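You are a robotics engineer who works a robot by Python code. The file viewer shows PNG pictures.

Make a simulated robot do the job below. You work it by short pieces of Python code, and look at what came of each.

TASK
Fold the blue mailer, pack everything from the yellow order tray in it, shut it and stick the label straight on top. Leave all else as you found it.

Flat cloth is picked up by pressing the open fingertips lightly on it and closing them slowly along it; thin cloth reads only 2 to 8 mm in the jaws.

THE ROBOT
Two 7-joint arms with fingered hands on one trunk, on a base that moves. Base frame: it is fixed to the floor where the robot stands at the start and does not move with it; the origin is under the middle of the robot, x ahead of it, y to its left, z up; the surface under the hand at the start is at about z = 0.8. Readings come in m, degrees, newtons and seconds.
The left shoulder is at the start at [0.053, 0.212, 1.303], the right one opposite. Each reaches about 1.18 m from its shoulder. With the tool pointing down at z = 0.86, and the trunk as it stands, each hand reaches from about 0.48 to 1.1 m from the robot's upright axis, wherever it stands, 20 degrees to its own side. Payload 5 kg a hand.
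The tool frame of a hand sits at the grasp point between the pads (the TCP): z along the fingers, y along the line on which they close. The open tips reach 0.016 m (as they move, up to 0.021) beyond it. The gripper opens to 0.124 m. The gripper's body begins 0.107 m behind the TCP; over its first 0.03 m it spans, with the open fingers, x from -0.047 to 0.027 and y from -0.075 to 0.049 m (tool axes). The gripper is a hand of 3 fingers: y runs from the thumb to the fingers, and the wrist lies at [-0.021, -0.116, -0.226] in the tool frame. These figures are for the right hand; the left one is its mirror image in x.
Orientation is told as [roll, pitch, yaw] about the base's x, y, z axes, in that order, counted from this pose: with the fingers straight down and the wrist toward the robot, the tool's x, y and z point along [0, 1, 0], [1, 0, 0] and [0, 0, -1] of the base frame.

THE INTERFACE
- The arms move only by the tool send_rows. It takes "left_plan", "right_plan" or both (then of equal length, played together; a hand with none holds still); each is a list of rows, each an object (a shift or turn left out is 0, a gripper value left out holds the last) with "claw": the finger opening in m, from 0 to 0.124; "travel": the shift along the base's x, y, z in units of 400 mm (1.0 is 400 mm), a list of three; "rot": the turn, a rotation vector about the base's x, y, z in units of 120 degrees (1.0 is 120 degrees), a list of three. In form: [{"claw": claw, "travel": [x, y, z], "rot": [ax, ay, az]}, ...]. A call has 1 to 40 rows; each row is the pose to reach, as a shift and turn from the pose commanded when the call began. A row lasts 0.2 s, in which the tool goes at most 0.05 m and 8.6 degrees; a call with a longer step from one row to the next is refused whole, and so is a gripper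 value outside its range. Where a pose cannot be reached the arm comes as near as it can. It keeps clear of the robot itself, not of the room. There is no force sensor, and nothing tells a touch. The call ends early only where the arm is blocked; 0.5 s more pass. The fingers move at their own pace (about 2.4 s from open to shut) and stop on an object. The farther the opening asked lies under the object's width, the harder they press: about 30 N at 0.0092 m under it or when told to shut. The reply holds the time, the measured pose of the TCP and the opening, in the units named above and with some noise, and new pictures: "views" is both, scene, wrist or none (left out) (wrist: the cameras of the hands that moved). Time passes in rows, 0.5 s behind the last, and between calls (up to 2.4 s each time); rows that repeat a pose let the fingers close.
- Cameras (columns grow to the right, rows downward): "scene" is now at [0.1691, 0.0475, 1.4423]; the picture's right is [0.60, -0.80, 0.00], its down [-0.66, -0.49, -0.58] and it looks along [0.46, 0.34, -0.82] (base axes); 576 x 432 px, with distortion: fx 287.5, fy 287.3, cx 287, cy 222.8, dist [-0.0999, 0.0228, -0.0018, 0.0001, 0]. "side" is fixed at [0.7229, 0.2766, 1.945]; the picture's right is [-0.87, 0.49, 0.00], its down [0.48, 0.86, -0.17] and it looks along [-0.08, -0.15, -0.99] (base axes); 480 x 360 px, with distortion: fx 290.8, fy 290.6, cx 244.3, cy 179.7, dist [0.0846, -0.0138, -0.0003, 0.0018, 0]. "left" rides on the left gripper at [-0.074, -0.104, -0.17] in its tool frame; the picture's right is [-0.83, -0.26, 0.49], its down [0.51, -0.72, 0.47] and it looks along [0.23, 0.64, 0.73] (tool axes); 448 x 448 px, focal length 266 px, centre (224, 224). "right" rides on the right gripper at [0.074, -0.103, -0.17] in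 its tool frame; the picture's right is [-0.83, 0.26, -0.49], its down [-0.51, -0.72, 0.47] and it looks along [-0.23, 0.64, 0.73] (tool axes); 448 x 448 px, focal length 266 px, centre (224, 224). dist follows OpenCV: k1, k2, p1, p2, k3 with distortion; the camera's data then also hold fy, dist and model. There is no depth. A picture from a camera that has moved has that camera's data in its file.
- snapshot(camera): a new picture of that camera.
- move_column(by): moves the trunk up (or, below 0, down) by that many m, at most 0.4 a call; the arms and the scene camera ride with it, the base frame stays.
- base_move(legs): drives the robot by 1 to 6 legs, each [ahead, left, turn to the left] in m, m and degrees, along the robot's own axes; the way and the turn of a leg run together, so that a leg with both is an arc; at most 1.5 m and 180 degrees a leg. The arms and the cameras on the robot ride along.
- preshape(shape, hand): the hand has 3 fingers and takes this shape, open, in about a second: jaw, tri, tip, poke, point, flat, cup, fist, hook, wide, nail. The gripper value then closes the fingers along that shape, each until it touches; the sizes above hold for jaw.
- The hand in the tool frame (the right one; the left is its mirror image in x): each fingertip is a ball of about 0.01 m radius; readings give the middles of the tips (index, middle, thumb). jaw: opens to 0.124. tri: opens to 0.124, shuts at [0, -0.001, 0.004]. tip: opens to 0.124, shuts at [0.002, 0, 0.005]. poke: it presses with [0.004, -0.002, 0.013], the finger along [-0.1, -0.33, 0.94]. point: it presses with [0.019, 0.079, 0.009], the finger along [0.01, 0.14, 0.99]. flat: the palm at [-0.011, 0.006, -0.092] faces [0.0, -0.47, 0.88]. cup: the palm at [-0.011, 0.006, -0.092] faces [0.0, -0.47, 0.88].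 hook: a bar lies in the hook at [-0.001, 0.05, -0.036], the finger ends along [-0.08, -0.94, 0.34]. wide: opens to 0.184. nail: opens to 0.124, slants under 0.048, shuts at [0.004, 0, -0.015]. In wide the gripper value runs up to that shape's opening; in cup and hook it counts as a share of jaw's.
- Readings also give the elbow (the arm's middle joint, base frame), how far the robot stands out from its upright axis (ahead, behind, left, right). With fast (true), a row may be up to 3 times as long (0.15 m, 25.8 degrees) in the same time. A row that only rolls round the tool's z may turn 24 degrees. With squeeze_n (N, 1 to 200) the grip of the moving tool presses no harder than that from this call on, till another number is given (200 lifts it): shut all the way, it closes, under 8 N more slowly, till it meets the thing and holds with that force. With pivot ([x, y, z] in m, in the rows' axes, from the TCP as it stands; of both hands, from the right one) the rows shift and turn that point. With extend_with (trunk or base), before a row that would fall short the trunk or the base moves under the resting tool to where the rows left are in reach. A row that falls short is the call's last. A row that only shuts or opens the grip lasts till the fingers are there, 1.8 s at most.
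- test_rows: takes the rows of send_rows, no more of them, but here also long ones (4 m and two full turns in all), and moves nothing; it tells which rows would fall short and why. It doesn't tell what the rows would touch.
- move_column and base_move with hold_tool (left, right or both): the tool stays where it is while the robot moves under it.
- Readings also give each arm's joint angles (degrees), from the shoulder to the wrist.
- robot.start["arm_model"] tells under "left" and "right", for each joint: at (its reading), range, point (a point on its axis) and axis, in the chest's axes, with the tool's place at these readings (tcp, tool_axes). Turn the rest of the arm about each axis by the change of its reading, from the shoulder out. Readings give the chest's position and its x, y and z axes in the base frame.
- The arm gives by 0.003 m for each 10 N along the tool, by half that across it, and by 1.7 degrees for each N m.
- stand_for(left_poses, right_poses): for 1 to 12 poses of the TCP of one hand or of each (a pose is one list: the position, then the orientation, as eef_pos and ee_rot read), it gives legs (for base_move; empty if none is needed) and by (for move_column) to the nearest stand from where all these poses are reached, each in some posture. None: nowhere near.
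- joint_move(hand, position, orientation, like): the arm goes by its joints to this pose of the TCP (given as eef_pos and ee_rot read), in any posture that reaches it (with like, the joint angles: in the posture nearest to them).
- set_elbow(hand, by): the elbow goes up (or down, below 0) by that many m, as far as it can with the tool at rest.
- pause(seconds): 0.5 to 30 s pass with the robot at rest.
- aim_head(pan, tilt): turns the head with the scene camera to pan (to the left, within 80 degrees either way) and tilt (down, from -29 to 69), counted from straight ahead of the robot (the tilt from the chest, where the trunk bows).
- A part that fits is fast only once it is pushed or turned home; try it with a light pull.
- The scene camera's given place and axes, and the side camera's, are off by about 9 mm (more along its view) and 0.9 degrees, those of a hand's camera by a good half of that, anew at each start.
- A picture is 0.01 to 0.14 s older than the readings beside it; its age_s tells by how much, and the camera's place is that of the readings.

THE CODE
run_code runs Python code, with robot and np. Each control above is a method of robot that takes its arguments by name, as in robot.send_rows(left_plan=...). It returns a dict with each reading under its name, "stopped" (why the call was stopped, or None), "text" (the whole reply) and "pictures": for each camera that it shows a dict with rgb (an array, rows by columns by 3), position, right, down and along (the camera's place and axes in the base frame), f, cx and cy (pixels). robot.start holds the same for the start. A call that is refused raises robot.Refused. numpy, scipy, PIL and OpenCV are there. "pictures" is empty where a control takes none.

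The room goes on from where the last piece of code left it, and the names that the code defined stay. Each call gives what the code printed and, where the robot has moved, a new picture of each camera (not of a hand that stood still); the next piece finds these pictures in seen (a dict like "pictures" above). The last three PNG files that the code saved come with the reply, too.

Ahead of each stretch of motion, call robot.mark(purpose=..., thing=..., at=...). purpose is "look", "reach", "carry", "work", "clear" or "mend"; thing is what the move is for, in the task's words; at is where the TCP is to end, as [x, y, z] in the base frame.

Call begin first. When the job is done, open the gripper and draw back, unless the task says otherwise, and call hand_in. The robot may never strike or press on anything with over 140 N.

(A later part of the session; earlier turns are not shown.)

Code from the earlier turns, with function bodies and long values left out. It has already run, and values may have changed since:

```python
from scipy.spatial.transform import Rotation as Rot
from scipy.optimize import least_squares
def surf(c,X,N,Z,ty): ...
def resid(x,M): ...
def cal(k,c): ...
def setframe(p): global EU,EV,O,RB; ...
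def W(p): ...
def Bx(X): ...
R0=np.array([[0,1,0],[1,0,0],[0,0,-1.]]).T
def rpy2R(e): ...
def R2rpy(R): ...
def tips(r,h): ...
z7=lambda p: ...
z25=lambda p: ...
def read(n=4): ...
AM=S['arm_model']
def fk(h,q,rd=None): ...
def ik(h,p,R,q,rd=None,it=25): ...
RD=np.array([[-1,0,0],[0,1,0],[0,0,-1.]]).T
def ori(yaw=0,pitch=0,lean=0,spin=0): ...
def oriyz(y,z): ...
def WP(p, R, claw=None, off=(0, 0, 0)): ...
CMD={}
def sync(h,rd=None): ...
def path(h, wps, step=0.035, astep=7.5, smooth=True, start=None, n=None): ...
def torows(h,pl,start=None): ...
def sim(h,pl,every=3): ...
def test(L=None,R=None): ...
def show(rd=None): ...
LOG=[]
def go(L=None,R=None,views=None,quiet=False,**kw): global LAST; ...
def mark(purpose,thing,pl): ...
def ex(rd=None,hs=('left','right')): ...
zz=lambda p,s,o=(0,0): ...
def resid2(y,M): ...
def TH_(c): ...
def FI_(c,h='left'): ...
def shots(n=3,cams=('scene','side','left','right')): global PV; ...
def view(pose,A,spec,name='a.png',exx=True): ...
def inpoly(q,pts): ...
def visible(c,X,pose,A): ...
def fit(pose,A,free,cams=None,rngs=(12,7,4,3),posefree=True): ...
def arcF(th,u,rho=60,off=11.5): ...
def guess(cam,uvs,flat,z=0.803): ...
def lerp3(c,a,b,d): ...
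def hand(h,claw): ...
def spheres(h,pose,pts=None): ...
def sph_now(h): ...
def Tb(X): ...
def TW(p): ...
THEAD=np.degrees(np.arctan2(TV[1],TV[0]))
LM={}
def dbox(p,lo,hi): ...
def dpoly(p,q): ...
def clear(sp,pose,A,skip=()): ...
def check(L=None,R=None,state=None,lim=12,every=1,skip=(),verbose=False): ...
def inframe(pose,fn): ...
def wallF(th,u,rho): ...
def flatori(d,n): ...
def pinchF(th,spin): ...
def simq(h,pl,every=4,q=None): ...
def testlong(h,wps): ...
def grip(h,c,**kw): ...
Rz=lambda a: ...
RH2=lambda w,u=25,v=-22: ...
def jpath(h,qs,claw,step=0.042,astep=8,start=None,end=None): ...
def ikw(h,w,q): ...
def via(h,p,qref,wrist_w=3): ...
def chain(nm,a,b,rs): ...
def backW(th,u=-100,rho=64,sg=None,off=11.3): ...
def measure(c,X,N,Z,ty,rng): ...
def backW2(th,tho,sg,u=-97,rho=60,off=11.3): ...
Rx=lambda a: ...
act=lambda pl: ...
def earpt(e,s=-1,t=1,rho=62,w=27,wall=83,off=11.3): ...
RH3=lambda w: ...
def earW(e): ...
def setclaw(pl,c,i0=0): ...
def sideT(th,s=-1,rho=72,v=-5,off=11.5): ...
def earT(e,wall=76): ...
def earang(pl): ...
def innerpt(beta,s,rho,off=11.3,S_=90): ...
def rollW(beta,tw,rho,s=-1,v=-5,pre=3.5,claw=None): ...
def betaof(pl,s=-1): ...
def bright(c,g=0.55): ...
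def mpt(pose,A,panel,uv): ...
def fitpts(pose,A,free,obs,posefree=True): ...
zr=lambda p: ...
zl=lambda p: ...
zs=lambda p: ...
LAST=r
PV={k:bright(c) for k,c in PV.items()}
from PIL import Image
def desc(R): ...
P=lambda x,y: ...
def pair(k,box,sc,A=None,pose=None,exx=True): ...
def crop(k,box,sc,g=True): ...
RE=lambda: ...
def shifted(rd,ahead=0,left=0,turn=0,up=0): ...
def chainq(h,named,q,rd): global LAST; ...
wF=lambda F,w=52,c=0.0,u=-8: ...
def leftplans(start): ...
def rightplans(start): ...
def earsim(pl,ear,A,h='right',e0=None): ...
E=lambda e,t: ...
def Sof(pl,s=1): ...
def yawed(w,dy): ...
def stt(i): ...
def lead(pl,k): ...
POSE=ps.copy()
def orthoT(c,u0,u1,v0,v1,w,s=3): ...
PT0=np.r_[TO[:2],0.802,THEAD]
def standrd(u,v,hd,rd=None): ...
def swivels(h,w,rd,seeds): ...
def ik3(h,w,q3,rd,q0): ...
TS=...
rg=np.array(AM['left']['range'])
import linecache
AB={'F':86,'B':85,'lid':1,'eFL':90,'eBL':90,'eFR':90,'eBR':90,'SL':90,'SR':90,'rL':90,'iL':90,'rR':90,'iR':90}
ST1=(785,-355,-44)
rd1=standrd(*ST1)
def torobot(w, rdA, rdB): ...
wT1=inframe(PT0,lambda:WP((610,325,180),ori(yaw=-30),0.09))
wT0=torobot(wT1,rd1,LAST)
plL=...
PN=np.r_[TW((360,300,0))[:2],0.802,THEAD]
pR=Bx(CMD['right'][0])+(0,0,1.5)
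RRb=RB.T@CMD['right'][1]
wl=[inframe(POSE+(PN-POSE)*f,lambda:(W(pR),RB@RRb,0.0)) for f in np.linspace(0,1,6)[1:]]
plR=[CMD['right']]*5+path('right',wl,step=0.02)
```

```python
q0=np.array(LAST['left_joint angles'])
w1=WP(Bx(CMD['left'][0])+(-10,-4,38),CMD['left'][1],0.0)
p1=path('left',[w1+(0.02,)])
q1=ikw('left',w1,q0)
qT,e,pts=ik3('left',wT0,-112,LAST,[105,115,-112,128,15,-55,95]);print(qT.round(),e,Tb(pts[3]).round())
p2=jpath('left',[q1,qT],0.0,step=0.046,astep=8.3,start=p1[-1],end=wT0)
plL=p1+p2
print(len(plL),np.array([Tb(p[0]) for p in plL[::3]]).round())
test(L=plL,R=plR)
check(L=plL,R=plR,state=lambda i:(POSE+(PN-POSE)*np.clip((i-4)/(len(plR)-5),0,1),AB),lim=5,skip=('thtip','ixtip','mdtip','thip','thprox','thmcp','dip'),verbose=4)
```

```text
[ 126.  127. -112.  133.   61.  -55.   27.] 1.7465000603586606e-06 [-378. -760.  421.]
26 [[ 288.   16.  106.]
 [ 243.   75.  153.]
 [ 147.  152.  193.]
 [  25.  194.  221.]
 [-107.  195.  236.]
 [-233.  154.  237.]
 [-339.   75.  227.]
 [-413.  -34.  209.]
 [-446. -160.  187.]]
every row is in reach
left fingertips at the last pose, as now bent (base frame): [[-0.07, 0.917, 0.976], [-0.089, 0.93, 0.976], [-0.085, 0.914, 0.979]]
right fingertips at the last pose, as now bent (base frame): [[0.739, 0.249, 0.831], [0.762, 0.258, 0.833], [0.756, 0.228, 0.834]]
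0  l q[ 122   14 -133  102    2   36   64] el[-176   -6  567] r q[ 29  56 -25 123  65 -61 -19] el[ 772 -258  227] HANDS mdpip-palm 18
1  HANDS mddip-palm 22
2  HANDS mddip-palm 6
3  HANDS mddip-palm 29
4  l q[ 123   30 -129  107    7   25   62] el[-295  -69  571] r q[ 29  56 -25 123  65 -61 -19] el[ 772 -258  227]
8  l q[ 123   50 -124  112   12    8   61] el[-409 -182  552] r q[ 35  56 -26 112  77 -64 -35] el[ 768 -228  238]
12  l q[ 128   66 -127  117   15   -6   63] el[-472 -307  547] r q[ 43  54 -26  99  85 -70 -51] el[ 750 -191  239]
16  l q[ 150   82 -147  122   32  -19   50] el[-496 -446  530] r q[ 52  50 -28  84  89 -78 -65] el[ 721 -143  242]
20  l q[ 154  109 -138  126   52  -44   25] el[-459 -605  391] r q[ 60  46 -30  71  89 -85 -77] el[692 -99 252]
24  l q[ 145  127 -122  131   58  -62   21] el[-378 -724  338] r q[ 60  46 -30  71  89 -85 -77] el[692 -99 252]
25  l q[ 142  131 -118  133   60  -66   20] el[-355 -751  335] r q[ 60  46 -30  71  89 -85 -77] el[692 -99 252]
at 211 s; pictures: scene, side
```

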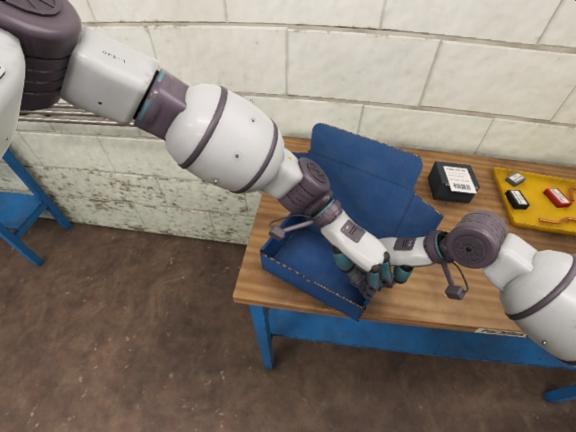

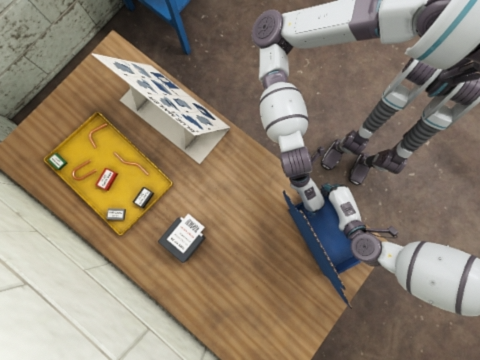

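```python
def runq(h,pl,q,rd,state=(None,None),skip=('tip',)):
    rg=np.array(AM[h]['range']);mm=999;cm={};em=0;Q=[];EL=[]
    for ps_ in pl:
        q,e,pts=ik(h,ps_[0],ps_[1],q,rd=rd);em=max(em,e);Q.append(q);EL.append(Tb(pts[3]))
        for k,v in clear(spheres(h,ps_,pts),*state,skip=skip).items():
            if k in('card','disp','wall','lid','tuck','dL','dR') and (k not in cm or v[0]<cm[k][0]): cm[k]=(int(v[0]),v[1])
    Q=np.array(Q);m=np.minimum(Q-rg[:,0],rg[:,1]-Q).min(0)
    return q,'margin %d(j%d) |q6|min %d el_w %d..%d %s %s'%(m.min(),m.argmin()+1,np.abs(Q[:,5]).min(),np.min(np.array(EL)[:,2]),np.max(np.array(EL)[:,2]),{k:v for k,v in cm.items() if v[0]<45},'ERR %.3f'%em if em>0.002 else '')
def cyc(bc,st,q3=-112):
    rd=standrd(*st);PB_=np.r_[TW((bc[0],bc[1],0))[:2],0.802,THEAD];print('box',bc,'stand',st)
    T_=lambda u,v,w,yw,c=0.05:inframe(PT0,lambda:WP((u,v,w),ori(yaw=yw),c))
    cur=T_(bc[0]+250,bc[1]+10,170,-20);q,e,_=ik3('left',cur,q3,rd,[100,90,-110,120,35,-55,90]);print(' start',q.round())
    for k,ub in(('black',-78),('red',-28),('grey',20),('green',68),('S',0),('L',40),('U',-40)):
        u,v,yw,_=TS[k]
        a=path('left',[T_(bc[0]+250,bc[1]+10,160,yw/2)]*(k!='black')+[T_((u+700)/2,v,120,yw),T_(u,v,70,yw),T_(u,v,20,yw)],start=cur,step=0.045)
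        q,s=runq('left',a,q,rd,(PB_,AB));print(' ',k,q.round().astype(int),s)
        b=path('left',[T_(u,v,70,yw),T_((u+700)/2,v,130,yw),T_(bc[0]+250,bc[1]+10,160,yw/2),T_(bc[0]+ub+30,bc[1]-5,140,0),T_(bc[0]+ub,bc[1]-5,30,0),T_(bc[0]+ub+10,bc[1]-5,130,0)],start=a[-1],step=0.045)
        q,s=runq('left',b,q,rd,(PB_,AB));print('   box',q.round().astype(int),s);cur=b[-1]
cyc((360,300),ST1);cyc((345,390),ST1);cyc((345,390),(770,-350,-32))
```

```text
box (360, 300) stand (785, -355, -44)
 start [ 120.  126. -112.  136.   50.  -56.   46.]
  black [ 117   73 -131  111   36  -65  113] margin 11(j4) |q6|min 60 el_w 444..505 {} 
   box [ 110  146 -109  116   66  -37   25] margin 0(j2) |q6|min 32 el_w 422..506 {'lid': (29, 'ixpip'), 'dL': (38, 'mdpip'), 'dR': (33, 'mdpip')} 
  red [ 116   52 -130   95   50  -68  121] margin 0(j2) |q6|min 41 el_w 421..538 {'lid': (43, 'ixpip'), 'dR': (34, 'mdpip')} 
   box [ 117  146 -110  121   59  -45   30] margin 0(j2) |q6|min 39 el_w 396..541 {'lid': (29, 'ixpip'), 'dR': (32, 'mdpip')} 
  grey [ 111   72 -124   84   94  -20    0] margin 1(j2) |q6|min 20 el_w 441..499 {'lid': (44, 'mdpip'), 'tuck': (43, 'fore0.4'), 'dR': (44, 'mdpip')} 
   box [ 120  145 -111  126   53  -50   37] margin 1(j2) |q6|min 23 el_w 378..500 {'lid': (29, 'ixpip'), 'dR': (36, 'mdpip')} 
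  green [ 112   32 -129   67   62  -51   98] margin 3(j2) |q6|min 51 el_w 397..556 {'lid': (39, 'mdpip'), 'dR': (31, 'mdpip')} 
   box [ 127  144 -114  130   48  -57   40] margin 1(j2) |q6|min 50 el_w 344..561 {'lid': (29, 'ixpip'), 'dR': (31, 'mdpip')} 
  S [ 122   48 -139  108   57  -77  144] margin 0(j3) |q6|min 63 el_w 359..578 {'card': (39, 'wrist'), 'lid': (35, 'ixpip'), 'dR': (30, 'ixpip')} 
   box [ 121  147 -111  124   55  -50   32] margin 0(j2) |q6|min 43 el_w 348..582 {'card': (38, 'wrist'), 'lid': (29, 'ixpip'), 'dR': (30, 'ixpip')} 
  L [ 116   41 -130   94   44  -52  104] margin 1(j2) |q6|min 52 el_w 398..559 {'lid': (34, 'mdpip'), 'dR': (28, 'mdpip')} 
   box [ 126  146 -112  128   51  -55   36] margin 0(j2) |q6|min 48 el_w 347..563 {'lid': (29, 'ixpip'), 'dR': (28, 'mdpip')} 
  U [ 117   43 -135   78   55  -40   91] margin 2(j2) |q6|min 39 el_w 377..562 {'lid': (39, 'mdpip'), 'dR': (34, 'mdpip')} 
   box [ 117  147 -109  120   61  -45   28] margin 0(j2) |q6|min 39 el_w 348..566 {'lid': (29, 'ixpip'), 'dR': (31, 'mdpip')} 
box (345, 390) stand (785, -355, -44)
 start [ 124.  119. -112.  124.   57.  -54.   38.]
  black [ 118   73 -132  111   36  -65  113] margin 15(j3) |q6|min 58 el_w 444..506 {} 
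   box [ 120  138 -108  105   69  -45   18] margin 9(j2) |q6|min 36 el_w 396..507 {'lid': (29, 'ixpip'), 'dL': (38, 'mdpip'), 'dR': (28, 'mdpip')} 
  red [ 115   52 -129   95   50  -68  120] margin 9(j2) |q6|min 47 el_w 418..536 {'lid': (39, 'ixpip'), 'dR': (31, 'ixpip')} 
   box [ 125  138 -110  110   62  -49   25] margin 9(j2) |q6|min 41 el_w 373..540 {'lid': (29, 'ixpip'), 'dR': (29, 'mdpip')} 
  grey [ 115   71 -129   84   96  -18   -1] margin 9(j2) |q6|min 18 el_w 413..508 {'lid': (42, 'mdpip'), 'dR': (38, 'mdpip')} 
   box [ 128  137 -112  114   56  -53   31] margin 9(j2) |q6|min 21 el_w 357..509 {'lid': (29, 'ixpip'), 'dR': (33, 'mdpip')} 
  green [ 112   32 -129   67   62  -51   98] margin 9(j3) |q6|min 50 el_w 388..558 {'lid': (36, 'mdpip'), 'dR': (28, 'mdpip')} 
   box [ 134  136 -115  118   51  -59   36] margin 8(j3) |q6|min 50 el_w 329..563 {'lid': (29, 'ixpip'), 'dR': (29, 'mdpip')} 
  S [ 122   48 -139  108   57  -77  144] margin 0(j3) |q6|min 64 el_w 357..578 {'card': (39, 'wrist'), 'lid': (29, 'mdpip'), 'dR': (23, 'ixpip')} 
   box [ 134  140 -111  113   57  -57   24] margin 0(j3) |q6|min 48 el_w 319..581 {'card': (38, 'wrist'), 'lid': (29, 'ixpip'), 'dR': (24, 'ixpip')} 
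  L [ 119   38 -136   94   45  -50  107] margin 0(j3) |q6|min 49 el_w 354..583 {'lid': (27, 'mdpip'), 'dR': (23, 'mdpip')} 
   box [ 139  139 -114  116   53  -62   28] margin 0(j3) |q6|min 50 el_w 297..588 {'lid': (29, 'ixpip'), 'dR': (24, 'mdpip')} 
  U [ 118   42 -139   78   56  -38   93] margin 0(j3) |q6|min 37 el_w 330..576 {'lid': (37, 'mdpip'), 'dR': (30, 'mdpip')} 
   box [ 138  142 -109  109   60  -59   16] margin 0(j3) |q6|min 39 el_w 295..581 {'lid': (29, 'ixpip'), 'dR': (28, 'mdpip')} 
box (345, 390) stand (770, -350, -32)
 start [ 120.   99. -112.  122.   54.  -52.   49.]
  black [ 106   57 -116  105   38  -68  108] margin 22(j4) |q6|min 55 el_w 462..501 {} 
   box [ 115  120 -110  107   64  -41   31] margin 19(j4) |q6|min 30 el_w 457..504 {'lid': (29, 'ixpip'), 'dL': (38, 'mdpip'), 'dR': (28, 'mdpip')} 
  red [ 106   38 -114   87   48  -72  112] margin 18(j4) |q6|min 44 el_w 450..510 {'lid': (39, 'ixpip'), 'dR': (31, 'ixpip')} 
   box [ 117  119 -112  112   58  -45   39] margin 18(j4) |q6|min 34 el_w 450..514 {'lid': (29, 'ixpip'), 'dR': (29, 'mdpip')} 
  grey [ 105   55 -114   78   93  -24    0] margin 21(j4) |q6|min 24 el_w 456..501 {'lid': (42, 'mdpip'), 'dR': (38, 'mdpip')} 
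   box [ 120  117 -114  116   53  -48   46] margin 18(j3) |q6|min 26 el_w 445..505 {'lid': (29, 'ixpip'), 'dR': (33, 'mdpip')} 
  green [ 103   16 -113   53   58  -55   86] margin 19(j4) |q6|min 51 el_w 425..522 {'lid': (36, 'mdpip'), 'dR': (28, 'mdpip')} 
   box [ 123  114 -117  119   49  -52   53] margin 15(j3) |q6|min 42 el_w 445..526 {'lid': (29, 'ixpip'), 'dR': (29, 'mdpip')} 
  S [ 108   37 -119  100   53  -85  135] margin 18(j4) |q6|min 57 el_w 453..525 {'card': (39, 'wrist'), 'lid': (29, 'mdpip'), 'dR': (23, 'ixpip')} 
   box [ 124  119 -116  114   55  -49   41] margin 16(j3) |q6|min 39 el_w 425..530 {'card': (38, 'wrist'), 'lid': (29, 'ixpip'), 'dR': (24, 'ixpip')} 
  L [ 108   27 -117   85   46  -55   93] margin 20(j4) |q6|min 51 el_w 441..528 {'lid': (27, 'mdpip'), 'dR': (23, 'mdpip')} 
   box [ 127  117 -119  117   51  -52   46] margin 14(j3) |q6|min 42 el_w 422..533 {'lid': (29, 'ixpip'), 'dR': (24, 'mdpip')} 
  U [ 108   28 -121   67   58  -44   80] margin 19(j4) |q6|min 43 el_w 435..538 {'lid': (37, 'mdpip'), 'dR': (30, 'mdpip')} 
   box [ 129  122 -116  111   59  -50   32] margin 16(j3) |q6|min 39 el_w 400..542 {'lid': (29, 'ixpip'), 'dR': (28, 'mdpip')}
at 211 s; pictures: none, as the robot has not moved
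```

```python
cyc((335,390),(765,-335,-26),-108)
ST1=(765,-335,-26);rd1=standrd(*ST1)
wT1=inframe(PT0,lambda:WP((600,385,175),ori(yaw=-10),0.0))
wT0=torobot(wT1,rd1,LAST);print(Tb(wT0[0]))
qT,e,pts=ik3('left',wT0,-108,LAST,[105,90,-108,122,35,-55,65]);print(qT.round(),e,Tb(pts[3]).round())
w1=WP(Bx(CMD['left'][0])+(-16,-6,36),CMD['left'][1],0.0);p1=path('left',[w1+(0.02,)]);q1=ikw('left',w1,q0)
w2=WP((20,-75,160),ori(yaw=-76,pitch=14),0.0);p1=path('left',[w1+(0.02,),w2],astep=8.3,step=0.045);q2=ikw('left',w2,q1)
plL=p1+jpath('left',[q2,qT],0.0,step=0.046,astep=8.3,start=p1[-1],end=wT0)
PN=np.r_[TW((335,390,0))[:2],0.802,THEAD]
wl=[inframe(POSE+(PN-POSE)*np.array([f,f,f,min(1,1.3*f)]),lambda:(W(pR),RB@RRb,0.0)) for f in np.linspace(0,1,6)[1:]]
plR=[CMD['right']]*5+path('right',wl,step=0.022)
print(len(plL),len(plR));test(L=plL,R=plR)
check(L=plL,R=plR,state=lambda i:(POSE+(PN-POSE)*np.clip((i-4)/(len(plR)-5),0,1),AB),lim=12,skip=('thtip','ixtip','mdtip','thip','thprox','thmcp','dip','mid'),verbose=4)
```

```text
box (335, 390) stand (765, -335, -26)
 start [ 115.   91. -108.  122.   54.  -51.   51.]
  black [ 102   51 -110  104   37  -71  105] margin 22(j4) |q6|min 55 el_w 436..496 {} 
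   box [ 110  113 -108  108   63  -39   35] margin 19(j4) |q6|min 27 el_w 450..495 {'lid': (29, 'ixpip'), 'dL': (38, 'mdpip'), 'dR': (29, 'mdpip')} 
  red [ 102   31 -108   84   45  -76  109] margin 18(j4) |q6|min 42 el_w 420..497 {'lid': (38, 'ixpip'), 'dR': (30, 'ixpip')} 
   box [ 112  111 -109  113   57  -43   43] margin 18(j4) |q6|min 31 el_w 438..498 {'lid': (29, 'ixpip'), 'dR': (29, 'mdpip')} 
  grey [ 102   48 -108   77   89  -27    1] margin 21(j4) |q6|min 27 el_w 436..495 {'lid': (42, 'mdpip'), 'dR': (37, 'mdpip')} 
   box [ 114  109 -111  116   52  -46   50] margin 22(j4) |q6|min 29 el_w 451..499 {'lid': (29, 'ixpip'), 'dR': (32, 'mdpip')} 
  green [ 100    8 -107   49   54  -57   82] margin 19(j4) |q6|min 49 el_w 401..505 {'lid': (36, 'mdpip'), 'dR': (28, 'mdpip')} 
   box [ 116  105 -114  119   48  -50   57] margin 19(j4) |q6|min 39 el_w 421..507 {'lid': (29, 'ixpip'), 'dR': (30, 'mdpip')} 
  S [ 103   31 -111   98   49  -89  131] margin 19(j4) |q6|min 55 el_w 429..506 {'card': (35, 'fore0.4'), 'lid': (29, 'mdpip'), 'dR': (23, 'ixpip')} 
   box [ 117  110 -113  115   54  -46   46] margin 19(j4) |q6|min 35 el_w 446..509 {'card': (38, 'wrist'), 'lid': (29, 'ixpip'), 'dR': (23, 'ixpip')} 
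  L [ 103   20 -110   82   44  -58   88] margin 20(j4) |q6|min 48 el_w 425..507 {'lid': (27, 'mdpip'), 'dR': (23, 'mdpip')} 
   box [ 119  108 -115  118   50  -49   52] margin 19(j3) |q6|min 38 el_w 444..510 {'lid': (29, 'ixpip'), 'dR': (24, 'mdpip')} 
  U [ 104   22 -112   64   55  -48   75] margin 19(j4) |q6|min 47 el_w 430..515 {'lid': (36, 'mdpip'), 'dR': (31, 'mdpip')} 
   box [ 119  113 -114  111   58  -45   38] margin 19(j3) |q6|min 33 el_w 449..518 {'lid': (29, 'ixpip'), 'dR': (28, 'mdpip')} 
[-347.317   21.649  175.036]
[ 115.   89. -108.  126.   47.  -60.   67.] 3.7421652952950425e-16 [-496. -487.  493.]
22 22
every row is in reach
left fingertips at the last pose, as now bent (base frame): [[0.177, 0.909, 0.971], [0.157, 0.922, 0.971], [0.162, 0.906, 0.974]]
right fingertips at the last pose, as now bent (base frame): [[0.813, 0.306, 0.831], [0.836, 0.315, 0.833], [0.831, 0.285, 0.834]]
0  l q[ 122   14 -133  102    2   36   64] el[-175   -6  565] r q[ 29  56 -25 123  65 -61 -19] el[ 772 -258  227] HANDS mdpip-palm 19
1  HANDS mddip-palm 23
2  HANDS mddip-palm 24
4  l q[ 133   24 -139  114    5   24   71] el[-256  -65  648] r q[ 29  56 -25 123  65 -61 -19] el[ 772 -258  227]
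8  l q[ 129   40 -131  117   13    4   72] el[-358 -131  597] r q[ 38  54 -27 110  76 -66 -36] el[ 754 -213  229]
12  l q[ 128   54 -128  120   18  -16   78] el[-430 -220  569] r q[ 48  49 -29  95  83 -73 -52] el[ 722 -161  227]
16  l q[ 137   67 -137  123   30  -33   80] el[-474 -323  570] r q[ 59  44 -31  77  86 -81 -67] el[678 -99 237]
20  l q[ 149   83 -145  126   45  -52   71] el[-496 -450  525] r q[ 70  37 -34  55  85 -86 -81] el[624 -33 269]
21  l q[ 151   89 -145  126   47  -59   68] el[-496 -486  500] r q[ 73  36 -35  48  85 -87 -85] el[608 -16 281]
at 211 s; pictures: scene, side
```

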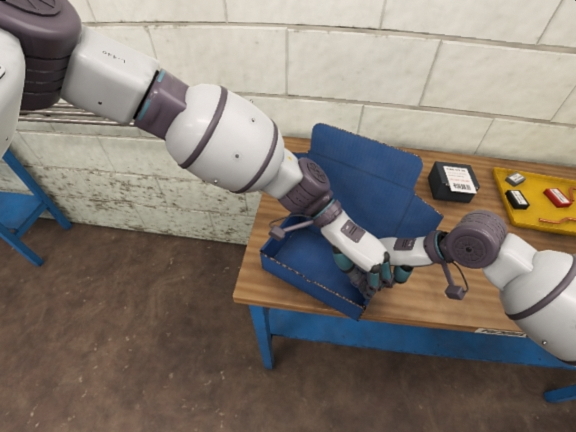

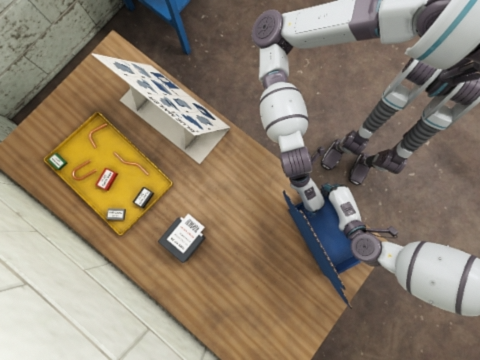

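```python
plL=p1
plR=[CMD['right']]*3+path('right',wl,step=0.022)
test(L=plL,R=plR)
check(L=plL,R=plR,state=lambda i:(POSE+(PN-POSE)*np.clip((i-2)/(len(plR)-3),0,1),AB),lim=12,skip=('thtip','ixtip','mdtip','thip','thprox','thmcp','dip','mid'))
mark('carry','blue mailer',plR)
go(L=plL,R=plR,squeeze_n=200)
shots(3);PB={k:bright(PV[k]) for k in PV}
setframe(PN)
ps,A1=fit(PN,AB,['F','B','lid'],cams=['scene','side','right'],rngs=(14,9,5,3,3))
print(Tb(ps[:3]),ps[3]-THEAD)
view(ps,A1,[('scene',4,(250,60,490,300)),('side',6,(190,190,350,350))],'b.png')
```

```text
every row is in reach
left fingertips at the last pose, as now bent (base frame): [[0.379, 0.4, 0.958], [0.401, 0.409, 0.958], [0.385, 0.415, 0.957]]
right fingertips at the last pose, as now bent (base frame): [[0.813, 0.306, 0.831], [0.836, 0.315, 0.833], [0.831, 0.285, 0.834]]
0  HANDS mdpip-palm 19
1  HANDS mddip-palm 23
2  HANDS mddip-palm 24
t 216.5 stopped None chest [ 210. -510.  509.]
l tcp [ 18.636 -77.893 161.   ] err [-1.364 -2.893  1.   ] 0.1deg grip 0.0002 tips [[27.8, -85.0, 157.9], [19.9, -61.3, 158.5], [17.0, -76.6, 158.6]] el [-358. -353.  644.] q [ 134.   25. -139.  114.    5.   23.   71.]
r tcp [124.579 370.547  35.9  ] err [1.472 0.357 1.4  ] 0.2deg grip 0.0106 tips [[113.1, 355.3, 30.7], [104.2, 378.9, 33.9], [131.9, 372.4, 34.4]] el [418.  45. 276.] q [ 73.  36. -34.  49.  84. -87. -85.]
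[128, 80, 64] rms 0.56 centre [0.855 2.311 1.5  ] heading 21.6 {'F': 88.8, 'B': 85.4, 'lid': 0.8, 'eFL': 90.0, 'eBL': 90.0, 'eFR': 90.0, 'eBR': 90.0, 'SL': 90.0, 'SR': 90.0, 'rL': 90.0, 'iL': 90.0, 'rR': 90.0, 'iR': 90.0}
[335.855 392.311   1.5  ] -0.39920770297387875
at 218 s; pictures: scene, right, left, side, b.png
```

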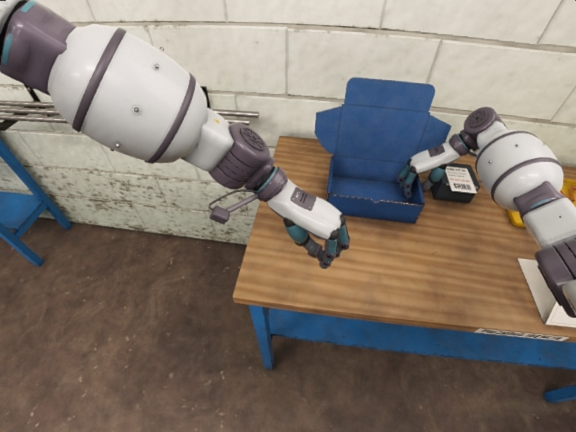

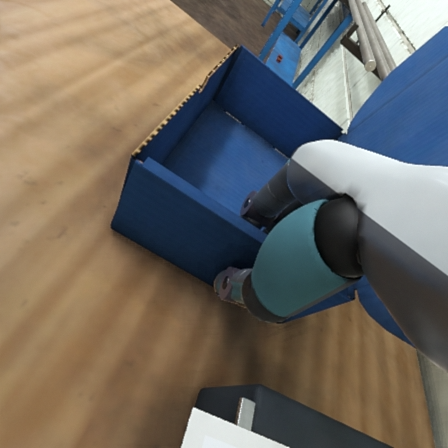

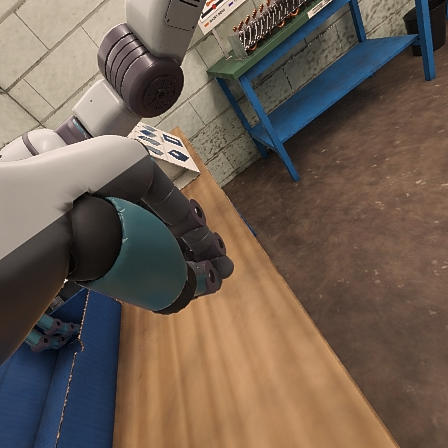

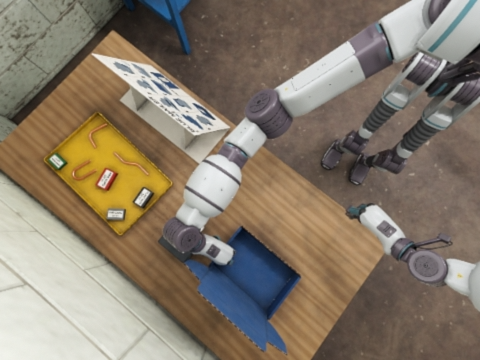

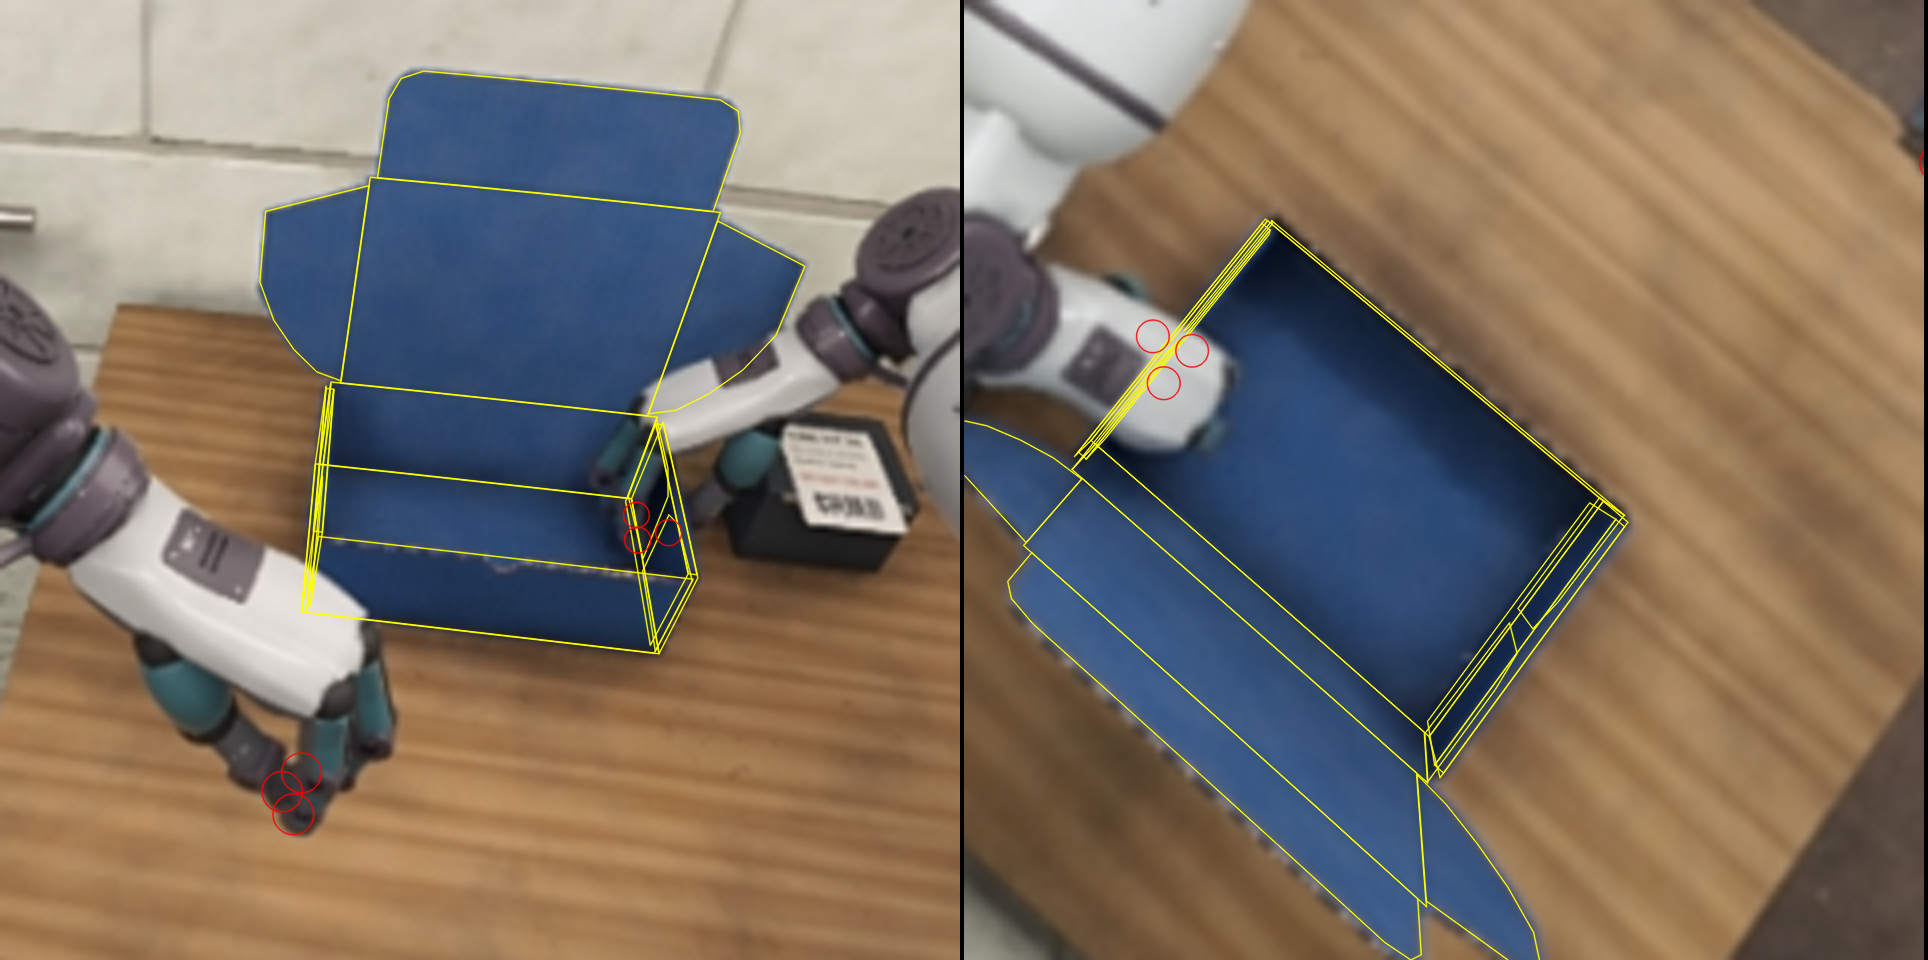

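```python
POSE=ps.copy();POSE[3]=21.7;setframe(POSE);AB=dict(AB,F=86)
pR=Bx(CMD['right'][0]);print(pR)
pl=setclaw(path('right',[WP((132,pR[1],44),CMD['right'][1],0.042)],n=4),0.042)
pl[0]=(CMD['right'][0]+[0,0,0.001],CMD['right'][1],0.042)
check(R=pl,state=(POSE,AB),lim=12,skip=('thtip','ixtip','mdtip'))
mark('clear','right side wall of the blue mailer',pl)
go(R=pl)
shots(4);PB={k:bright(PV[k]) for k in PV}
Image.fromarray(np.hstack([crop('right',(90,20,360,330),3),crop('scene',(370,150,450,235),11)[:930],crop('side',(210,215,290,300),11)[:930,:500]])).save('a.png')
```

```text
[134.005  12.637  34.5  ]
t 219.8 stopped None chest [-136. -830.  509.]
l tcp [-139.829 -357.103  160.9  ] err [-2.401 -2.113  0.9  ] 0.1deg grip 0.0002 tips [[-135.6, -368.4, 157.2], [-130.9, -342.5, 157.9], [-140.0, -353.8, 159.6]] el [-592. -461.  646.] q [ 134.   25. -139.  114.    5.   23.   71.]
r tcp [132.301  13.544  44.3  ] err [0.301 0.907 0.3  ] 0.3deg grip 0.0402 tips [[100.8, 4.3, 38.6], [99.7, 29.4, 39.4], [162.2, 14.2, 41.5]] el [ 277. -408.  278.] q [ 73.  36. -33.  50.  84. -88. -84.]
at 222 s; pictures: scene, right, side
```

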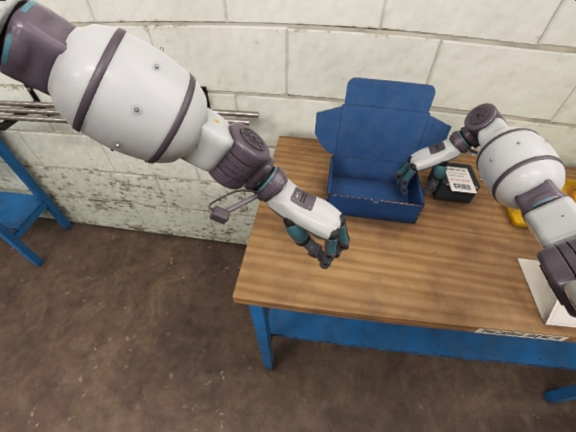

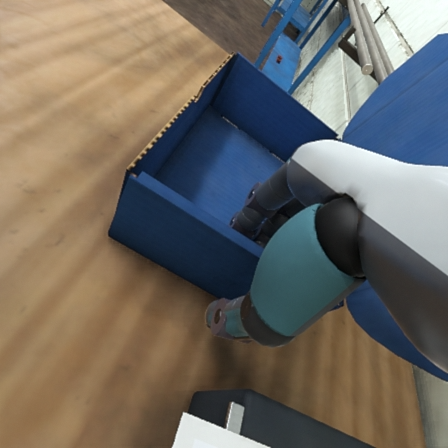

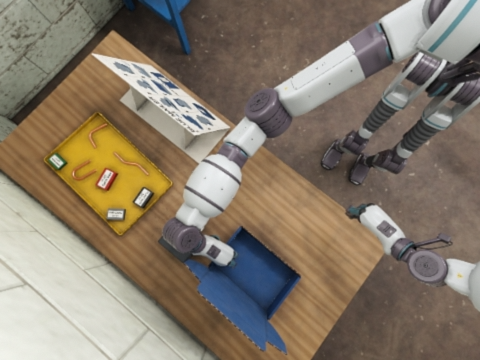

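```python
def hs(*ims,name='a.png'):
    Hh=max(i.shape[0] for i in ims);Image.fromarray(np.hstack([np.pad(i,((0,Hh-i.shape[0]),(0,4),(0,0))) for i in ims])).save(name)
shots(4);PB={k:bright(PV[k]) for k in PV}
hs(crop('scene',(370,150,450,235),10),crop('side',(210,215,290,300),10),name='c.png')
hs(crop('right',(90,40,300,330),3.2),crop('left',(0,270,130,448),5),name='d.png')
```

```text
at 226 s; pictures: c.png, d.png
```

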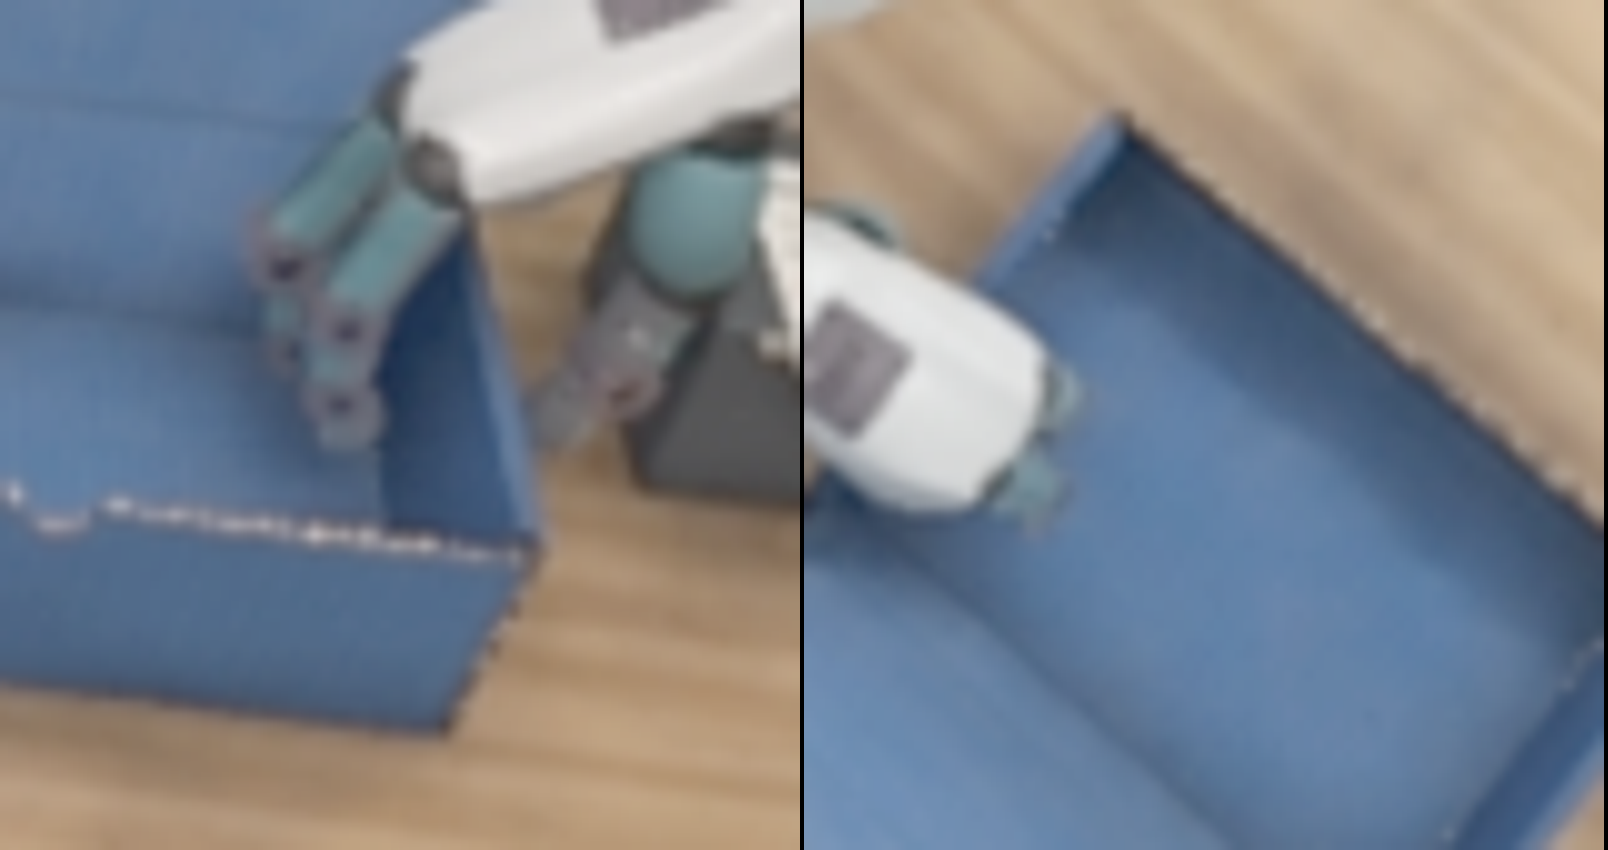

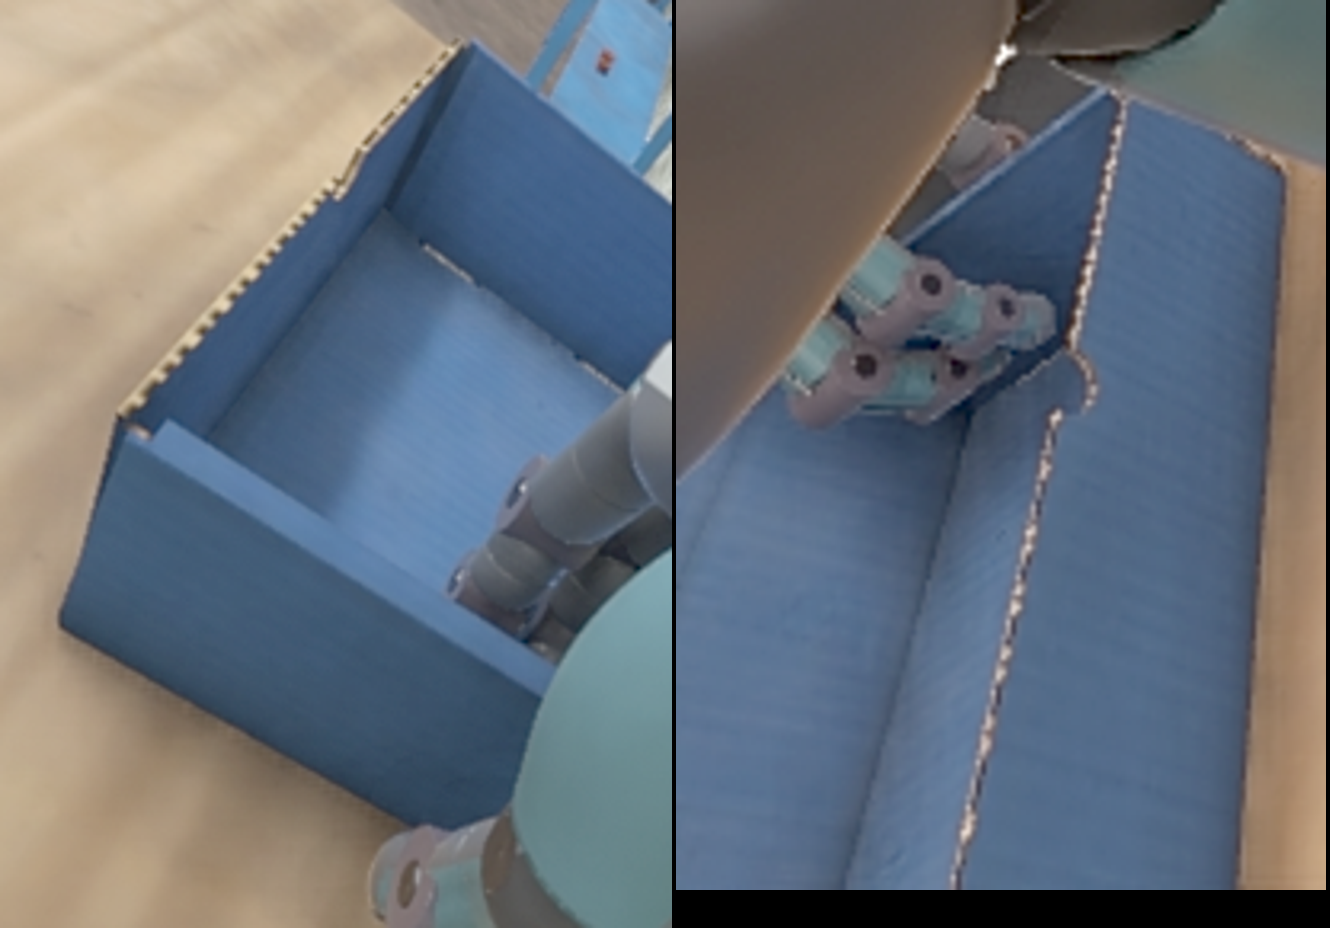

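```python
def robotWP(a,l,w,yaw,pitch,c,rd=None):
    rd=rd or LAST;x,y,hd=rd['robot x, y, heading']
    return inframe(np.r_[x,y,0.802,hd],lambda:WP((-l,a,w),ori(yaw=yaw,pitch=pitch),c))
wPark=robotWP(250,-430,130,25,42,0.042)
plR=path('right',[WP((133,12,85),CMD['right'][1],0.042)+(0.03,),WP((138,-10,125),ori(yaw=86,pitch=3),0.042),WP((190,-260,150),ori(yaw=62,pitch=22),0.042),wPark],step=0.046,astep=8)
print(len(plR),Tb(wPark[0]));test(R=plR)
check(R=plR,state=(POSE,AB),lim=25,skip=('thtip','ixtip','mdtip'),verbose=4)
# left joint move and base path
qa=np.array(LAST['left_joint angles'])
for f in np.linspace(0,1,9):
    q=qa+(qT-qa)*f;p_,R_,pts,_=fk('left',q);c=clear(spheres('left',(p_,R_,0.0),pts),POSE,AB)
    print(round(f,2),Tb(p_).round(),min((int(v[0]),k,v[1]) for k,v in c.items()))
qR=simq('right',plR,every=100)
u0,v0=Tb(np.r_[LAST['robot x, y, heading'][:2],0])[:2]
for st in [(u0,v0,9+(ST1[2]-9)*f) for f in(0,.5,1)]+[(u0+(ST1[0]-u0)*f,v0+(ST1[1]-v0)*f,ST1[2]) for f in np.linspace(.2,1,5)]:
    rd=standrd(*st);s=''
    for h,q,c_ in(('left',qT,0.0),('right',qR,0.042)):
        p_,R_,pts,_=fk(h,q,rd);c=clear(spheres(h,(p_,R_,c_),pts),POSE,AB);s+=' %s %s el %s %s'%(h[0],Tb(p_).round(),Tb(pts[3]).round(),min((int(v[0]),k,v[1]) for k,v in c.items()))
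    print(np.round(st),s)
```

```text
16 [ 586.602 -158.047  130.   ]
every row is in reach
right fingertips at the last pose, as now bent (base frame): [[0.359, 0.001, 0.949], [0.378, -0.013, 0.949], [0.338, -0.044, 0.908]]
0  r q[ 74  37 -33  52  84 -89 -81] el[618 -16 286] r:thip-SR 24 r:ixdip-iR 25
4  r q[ 52  52 -18  85  96 -78 -60] el[ 737 -143  259] r:fore0.4-card 24
8  r q[ -1  59  21 114 106 -55 -53] el[ 822 -376  271]
12  r q[-26  30  46 130 107 -53 -61] el[ 706 -617  212]
15  r q[-34   7  55 132 119 -58 -78] el[ 545 -741  213]
0.0 [196.  36. 161.] (145, 'table', 'thtip')
0.12 [179.  86. 181.] (165, 'table', 'thtip')
0.25 [137. 132. 198.] (180, 'table', 'thtip')
0.38 [ 73. 167. 207.] (190, 'table', 'thtip')
0.5 [ -7. 184. 209.] (193, 'table', 'thtip')
0.62 [-97. 179. 204.] (210, 'table', 'ixtip')
0.75 [-188.  150.  194.] (252, 'table', 'ixtip')
0.88 [-274.   97.  183.] (311, 'table', 'ixtip')
1.0 [-347.   24.  174.] (372, 'table', 'ixtip')
r 0 wr [584. 426. 295.] el [618. -16. 286.] q [ 74.  37. -33.  52.  84. -89. -81.] 
r 15 wr [ 737. -342.  220.] el [ 545. -741.  213.] q [-34.   7.  55. 132. 119. -58. -78.] 
[ 201. -473.    9.]  l [-347.   25.  174.] el [-496. -483.  493.] (372, 'table', 'ixtip') r [ 587. -159.  130.] el [ 544. -742.  213.] (184, 'table', 'mdtip')
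[ 201. -473.   -8.]  l [-171.  167.  174.] el [-466. -273.  493.] (225, 'table', 'ixtip') r [ 664. -289.  130.] el [ 448. -832.  213.] (288, 'table', 'mdtip')
[ 201. -473.  -26.]  l [ 38. 249. 174.] el [-375.  -82.  493.] (159, 'table', 'ixtip') r [ 698. -437.  130.] el [ 328. -890.  213.] (425, 'table', 'ixtip')
[ 314. -445.  -26.]  l [151. 277. 174.] el [-263.  -54.  493.] (87, 'SL', 'ixtip') r [ 810. -409.  130.] el [ 441. -862.  213.] (399, 'table', 'ixtip')
[ 427. -418.  -26.]  l [263. 304. 174.] el [-150.  -26.  493.] (77, 'F', 'ixtip') r [ 923. -381.  130.] el [ 553. -835.  213.] (374, 'table', 'ixtip')
[ 540. -390.  -26.]  l [376. 332. 174.] el [-37.   1. 493.] (80, 'F', 'thtip') r [1036. -354.  130.] el [ 666. -807.  213.] (349, 'table', 'ixtip')
[ 652. -363.  -26.]  l [489. 359. 174.] el [ 75.  29. 493.] (73, 'dR', 'mdpip') r [1148. -326.  130.] el [ 779. -779.  213.] (324, 'table', 'ixtip')
[ 765. -335.  -26.]  l [602. 387. 174.] el [188.  56. 493.] (73, 'dR', 'mdpip') r [1261. -299.  130.] el [ 892. -752.  213.] (299, 'table', 'ixtip')
at 228 s; pictures: scene, side
```

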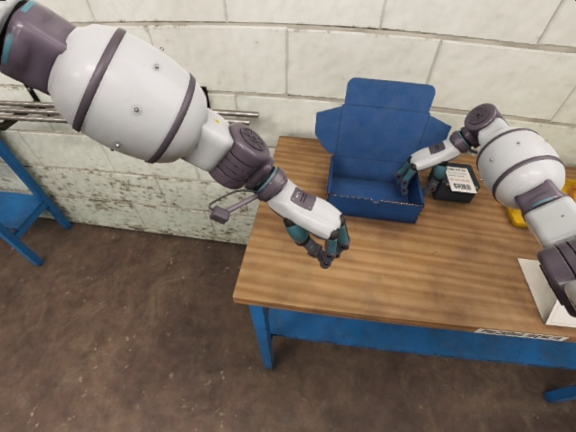

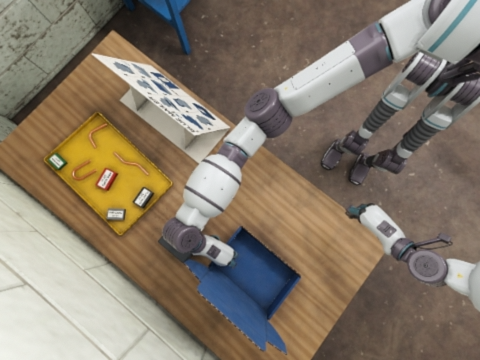

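```python
plR=path('right',[WP((132,12,88),CMD['right'][1],0.042)+(0.03,),WP((115,-15,128),ori(yaw=84,pitch=1),0.042),WP((110,-230,160),ori(yaw=58,pitch=14),0.042),wPark],step=0.046,astep=8)
test(R=plR)
check(R=plR,state=(POSE,AB),lim=40,skip=('thtip','ixtip','mdtip','thip','dip','mid','prox','pip','mcp'))
mark('clear','blue mailer',plR)
go(R=plR,quiet=True)
def R2rpy(R): return Rot.from_matrix(R@RD.T).as_euler('xyz',degrees=True)
print(np.abs(rpy2R(R2rpy(wT0[1]))-wT0[1]).max())
robot.mark(purpose='reach',thing='things in the yellow order tray',at=[float(v) for v in wT0[0]])
r=robot.joint_move(hand='left',position=[float(v) for v in wT0[0]],orientation=[float(v) for v in R2rpy(wT0[1])],like=[float(v) for v in qT]);LAST=r;LOG.append(r);sync('left');show();print(r['robot x, y, heading'],r['stands out'])
```

```text
every row is in reach
right fingertips at the last pose, as now bent (base frame): [[0.359, 0.001, 0.949], [0.378, -0.013, 0.949], [0.338, -0.044, 0.908]]
0  r:thip-disp 27 r:flange-dR 35
1.413334964640815
t 239.0 stopped None chest [-137. -830.  509.]
l tcp [-680.693 -374.234  176.   ] err [0. 0. 0.] 0.0deg grip 0.0002 tips [[-671.8, -378.9, 171.2], [-681.5, -356.7, 170.4], [-682.8, -371.5, 174.7]] el [-826. -834.  494.] q [ 113.   84. -105.  102.  -57.   60.  111.]
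r tcp [ 253.257 -549.048  130.7  ] err [-0.531 -0.086  0.7  ] 0.2deg grip 0.0427 tips [[231.0, -532.4, 147.3], [251.7, -518.4, 147.8], [265.9, -566.6, 107.4]] el [  224. -1140.   222.] q [-35.   8.  54. 132. 121. -57. -79.]
[-0.086, 0.2146, 31.1] [0.618, 0.415, 0.758, 0.614]
at 239 s; pictures: scene, right, left, side
```

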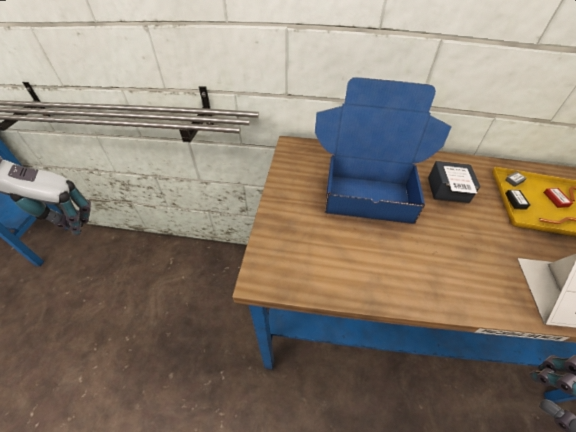

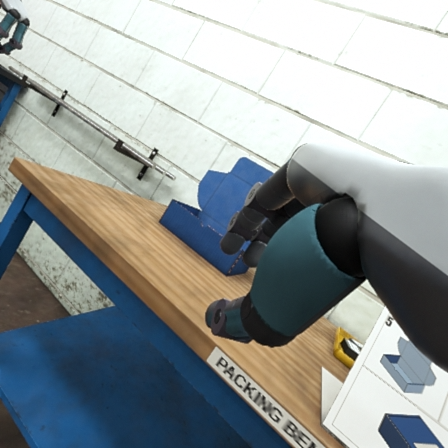

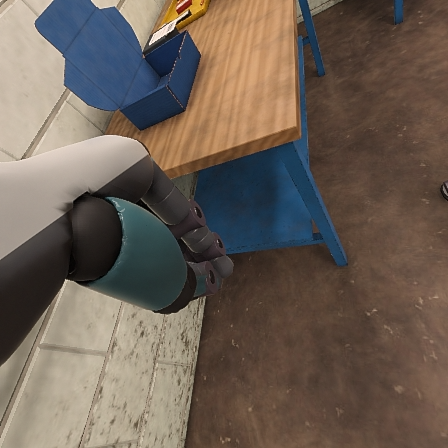

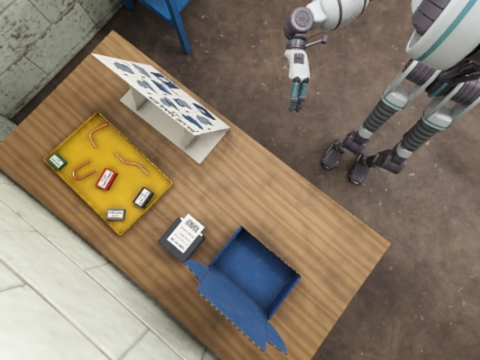

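```python
def R2rpy(R): return Rot.from_matrix(R@R0.T).as_euler('xyz',degrees=True)
print(np.abs(rpy2R(R2rpy(wT0[1]))-wT0[1]).max())
qL=np.array(LAST['left_joint angles']);qR=np.array(LAST['right_joint angles'])
worst=999
for st in [(u0,v0,9+(ST1[2]-9)*f) for f in(0,.5,1)]+[(u0+(ST1[0]-u0)*f,v0+(ST1[1]-v0)*f,ST1[2]) for f in np.linspace(.1,1,10)]:
    rd=standrd(*st)
    for h,q,c_ in(('left',qL,0.0),('right',qR,0.042)):
        p_,R_,pts,_=fk(h,q,rd);c=clear(spheres(h,(p_,R_,c_),pts),POSE,AB);m=min((int(v[0]),k,v[1]) for k,v in c.items());worst=min(worst,m[0])
        if m[0]<70: print(np.round(st),h,m)
x,y,h0=LAST['robot x, y, heading'];d=TW((ST1[0],ST1[1],0))[:2]-[x,y];t=np.radians(THEAD+ST1[2])
legs=[[0,0,float(THEAD+ST1[2]-h0)],[float(d@[np.cos(t),np.sin(t)]),float(d@[-np.sin(t),np.cos(t)]),0]];print(legs,worst)
if worst>45:
    robot.mark(purpose='reach',thing='things in the yellow order tray',at=[float(v) for v in wT1[0]])
    r=robot.base_move(legs=legs);LAST=r;LOG.append(r);sync('left');sync('right');show();print(r['robot x, y, heading'],Tb(np.r_[r['robot x, y, heading'][:2],0]),r['stands out'])
```

```text
7.948999999995987e-05
[ 709. -349.  -26.] left (59, 'tuck', 'wrist')
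[ 765. -335.  -26.] left (61, 'tuck', 'wrist')
[[0, 0, -35.08304521178004], [0.3708882124697217, -0.44610145174015253, 0]] 59
t 245.5 stopped None chest [ 454. -695.  506.]
l tcp [272.003  -8.9   174.8  ] err [0. 0. 0.] 0.0deg grip 0.0002 tips [[276.5, -17.8, 170.0], [281.5, 5.9, 169.1], [271.9, -5.4, 173.5]] el [-116. -302.  492.] q [ 113.   84. -105.  102.  -57.   60.  111.]
r tcp [ 934.007 -690.476  130.5  ] err [0. 0. 0.] 0.0deg grip 0.0427 tips [[925.5, -664.0, 147.1], [950.5, -664.5, 147.6], [934.2, -712.1, 107.2]] el [  572. -1155.   222.] q [-35.   8.  54. 132. 121. -57. -79.]
[0.2557, -0.259, -4.5] [ 768.619 -333.557 -800.5  ] [0.617, 0.415, 0.758, 0.614]
at 246 s; pictures: scene, right, left, side
```

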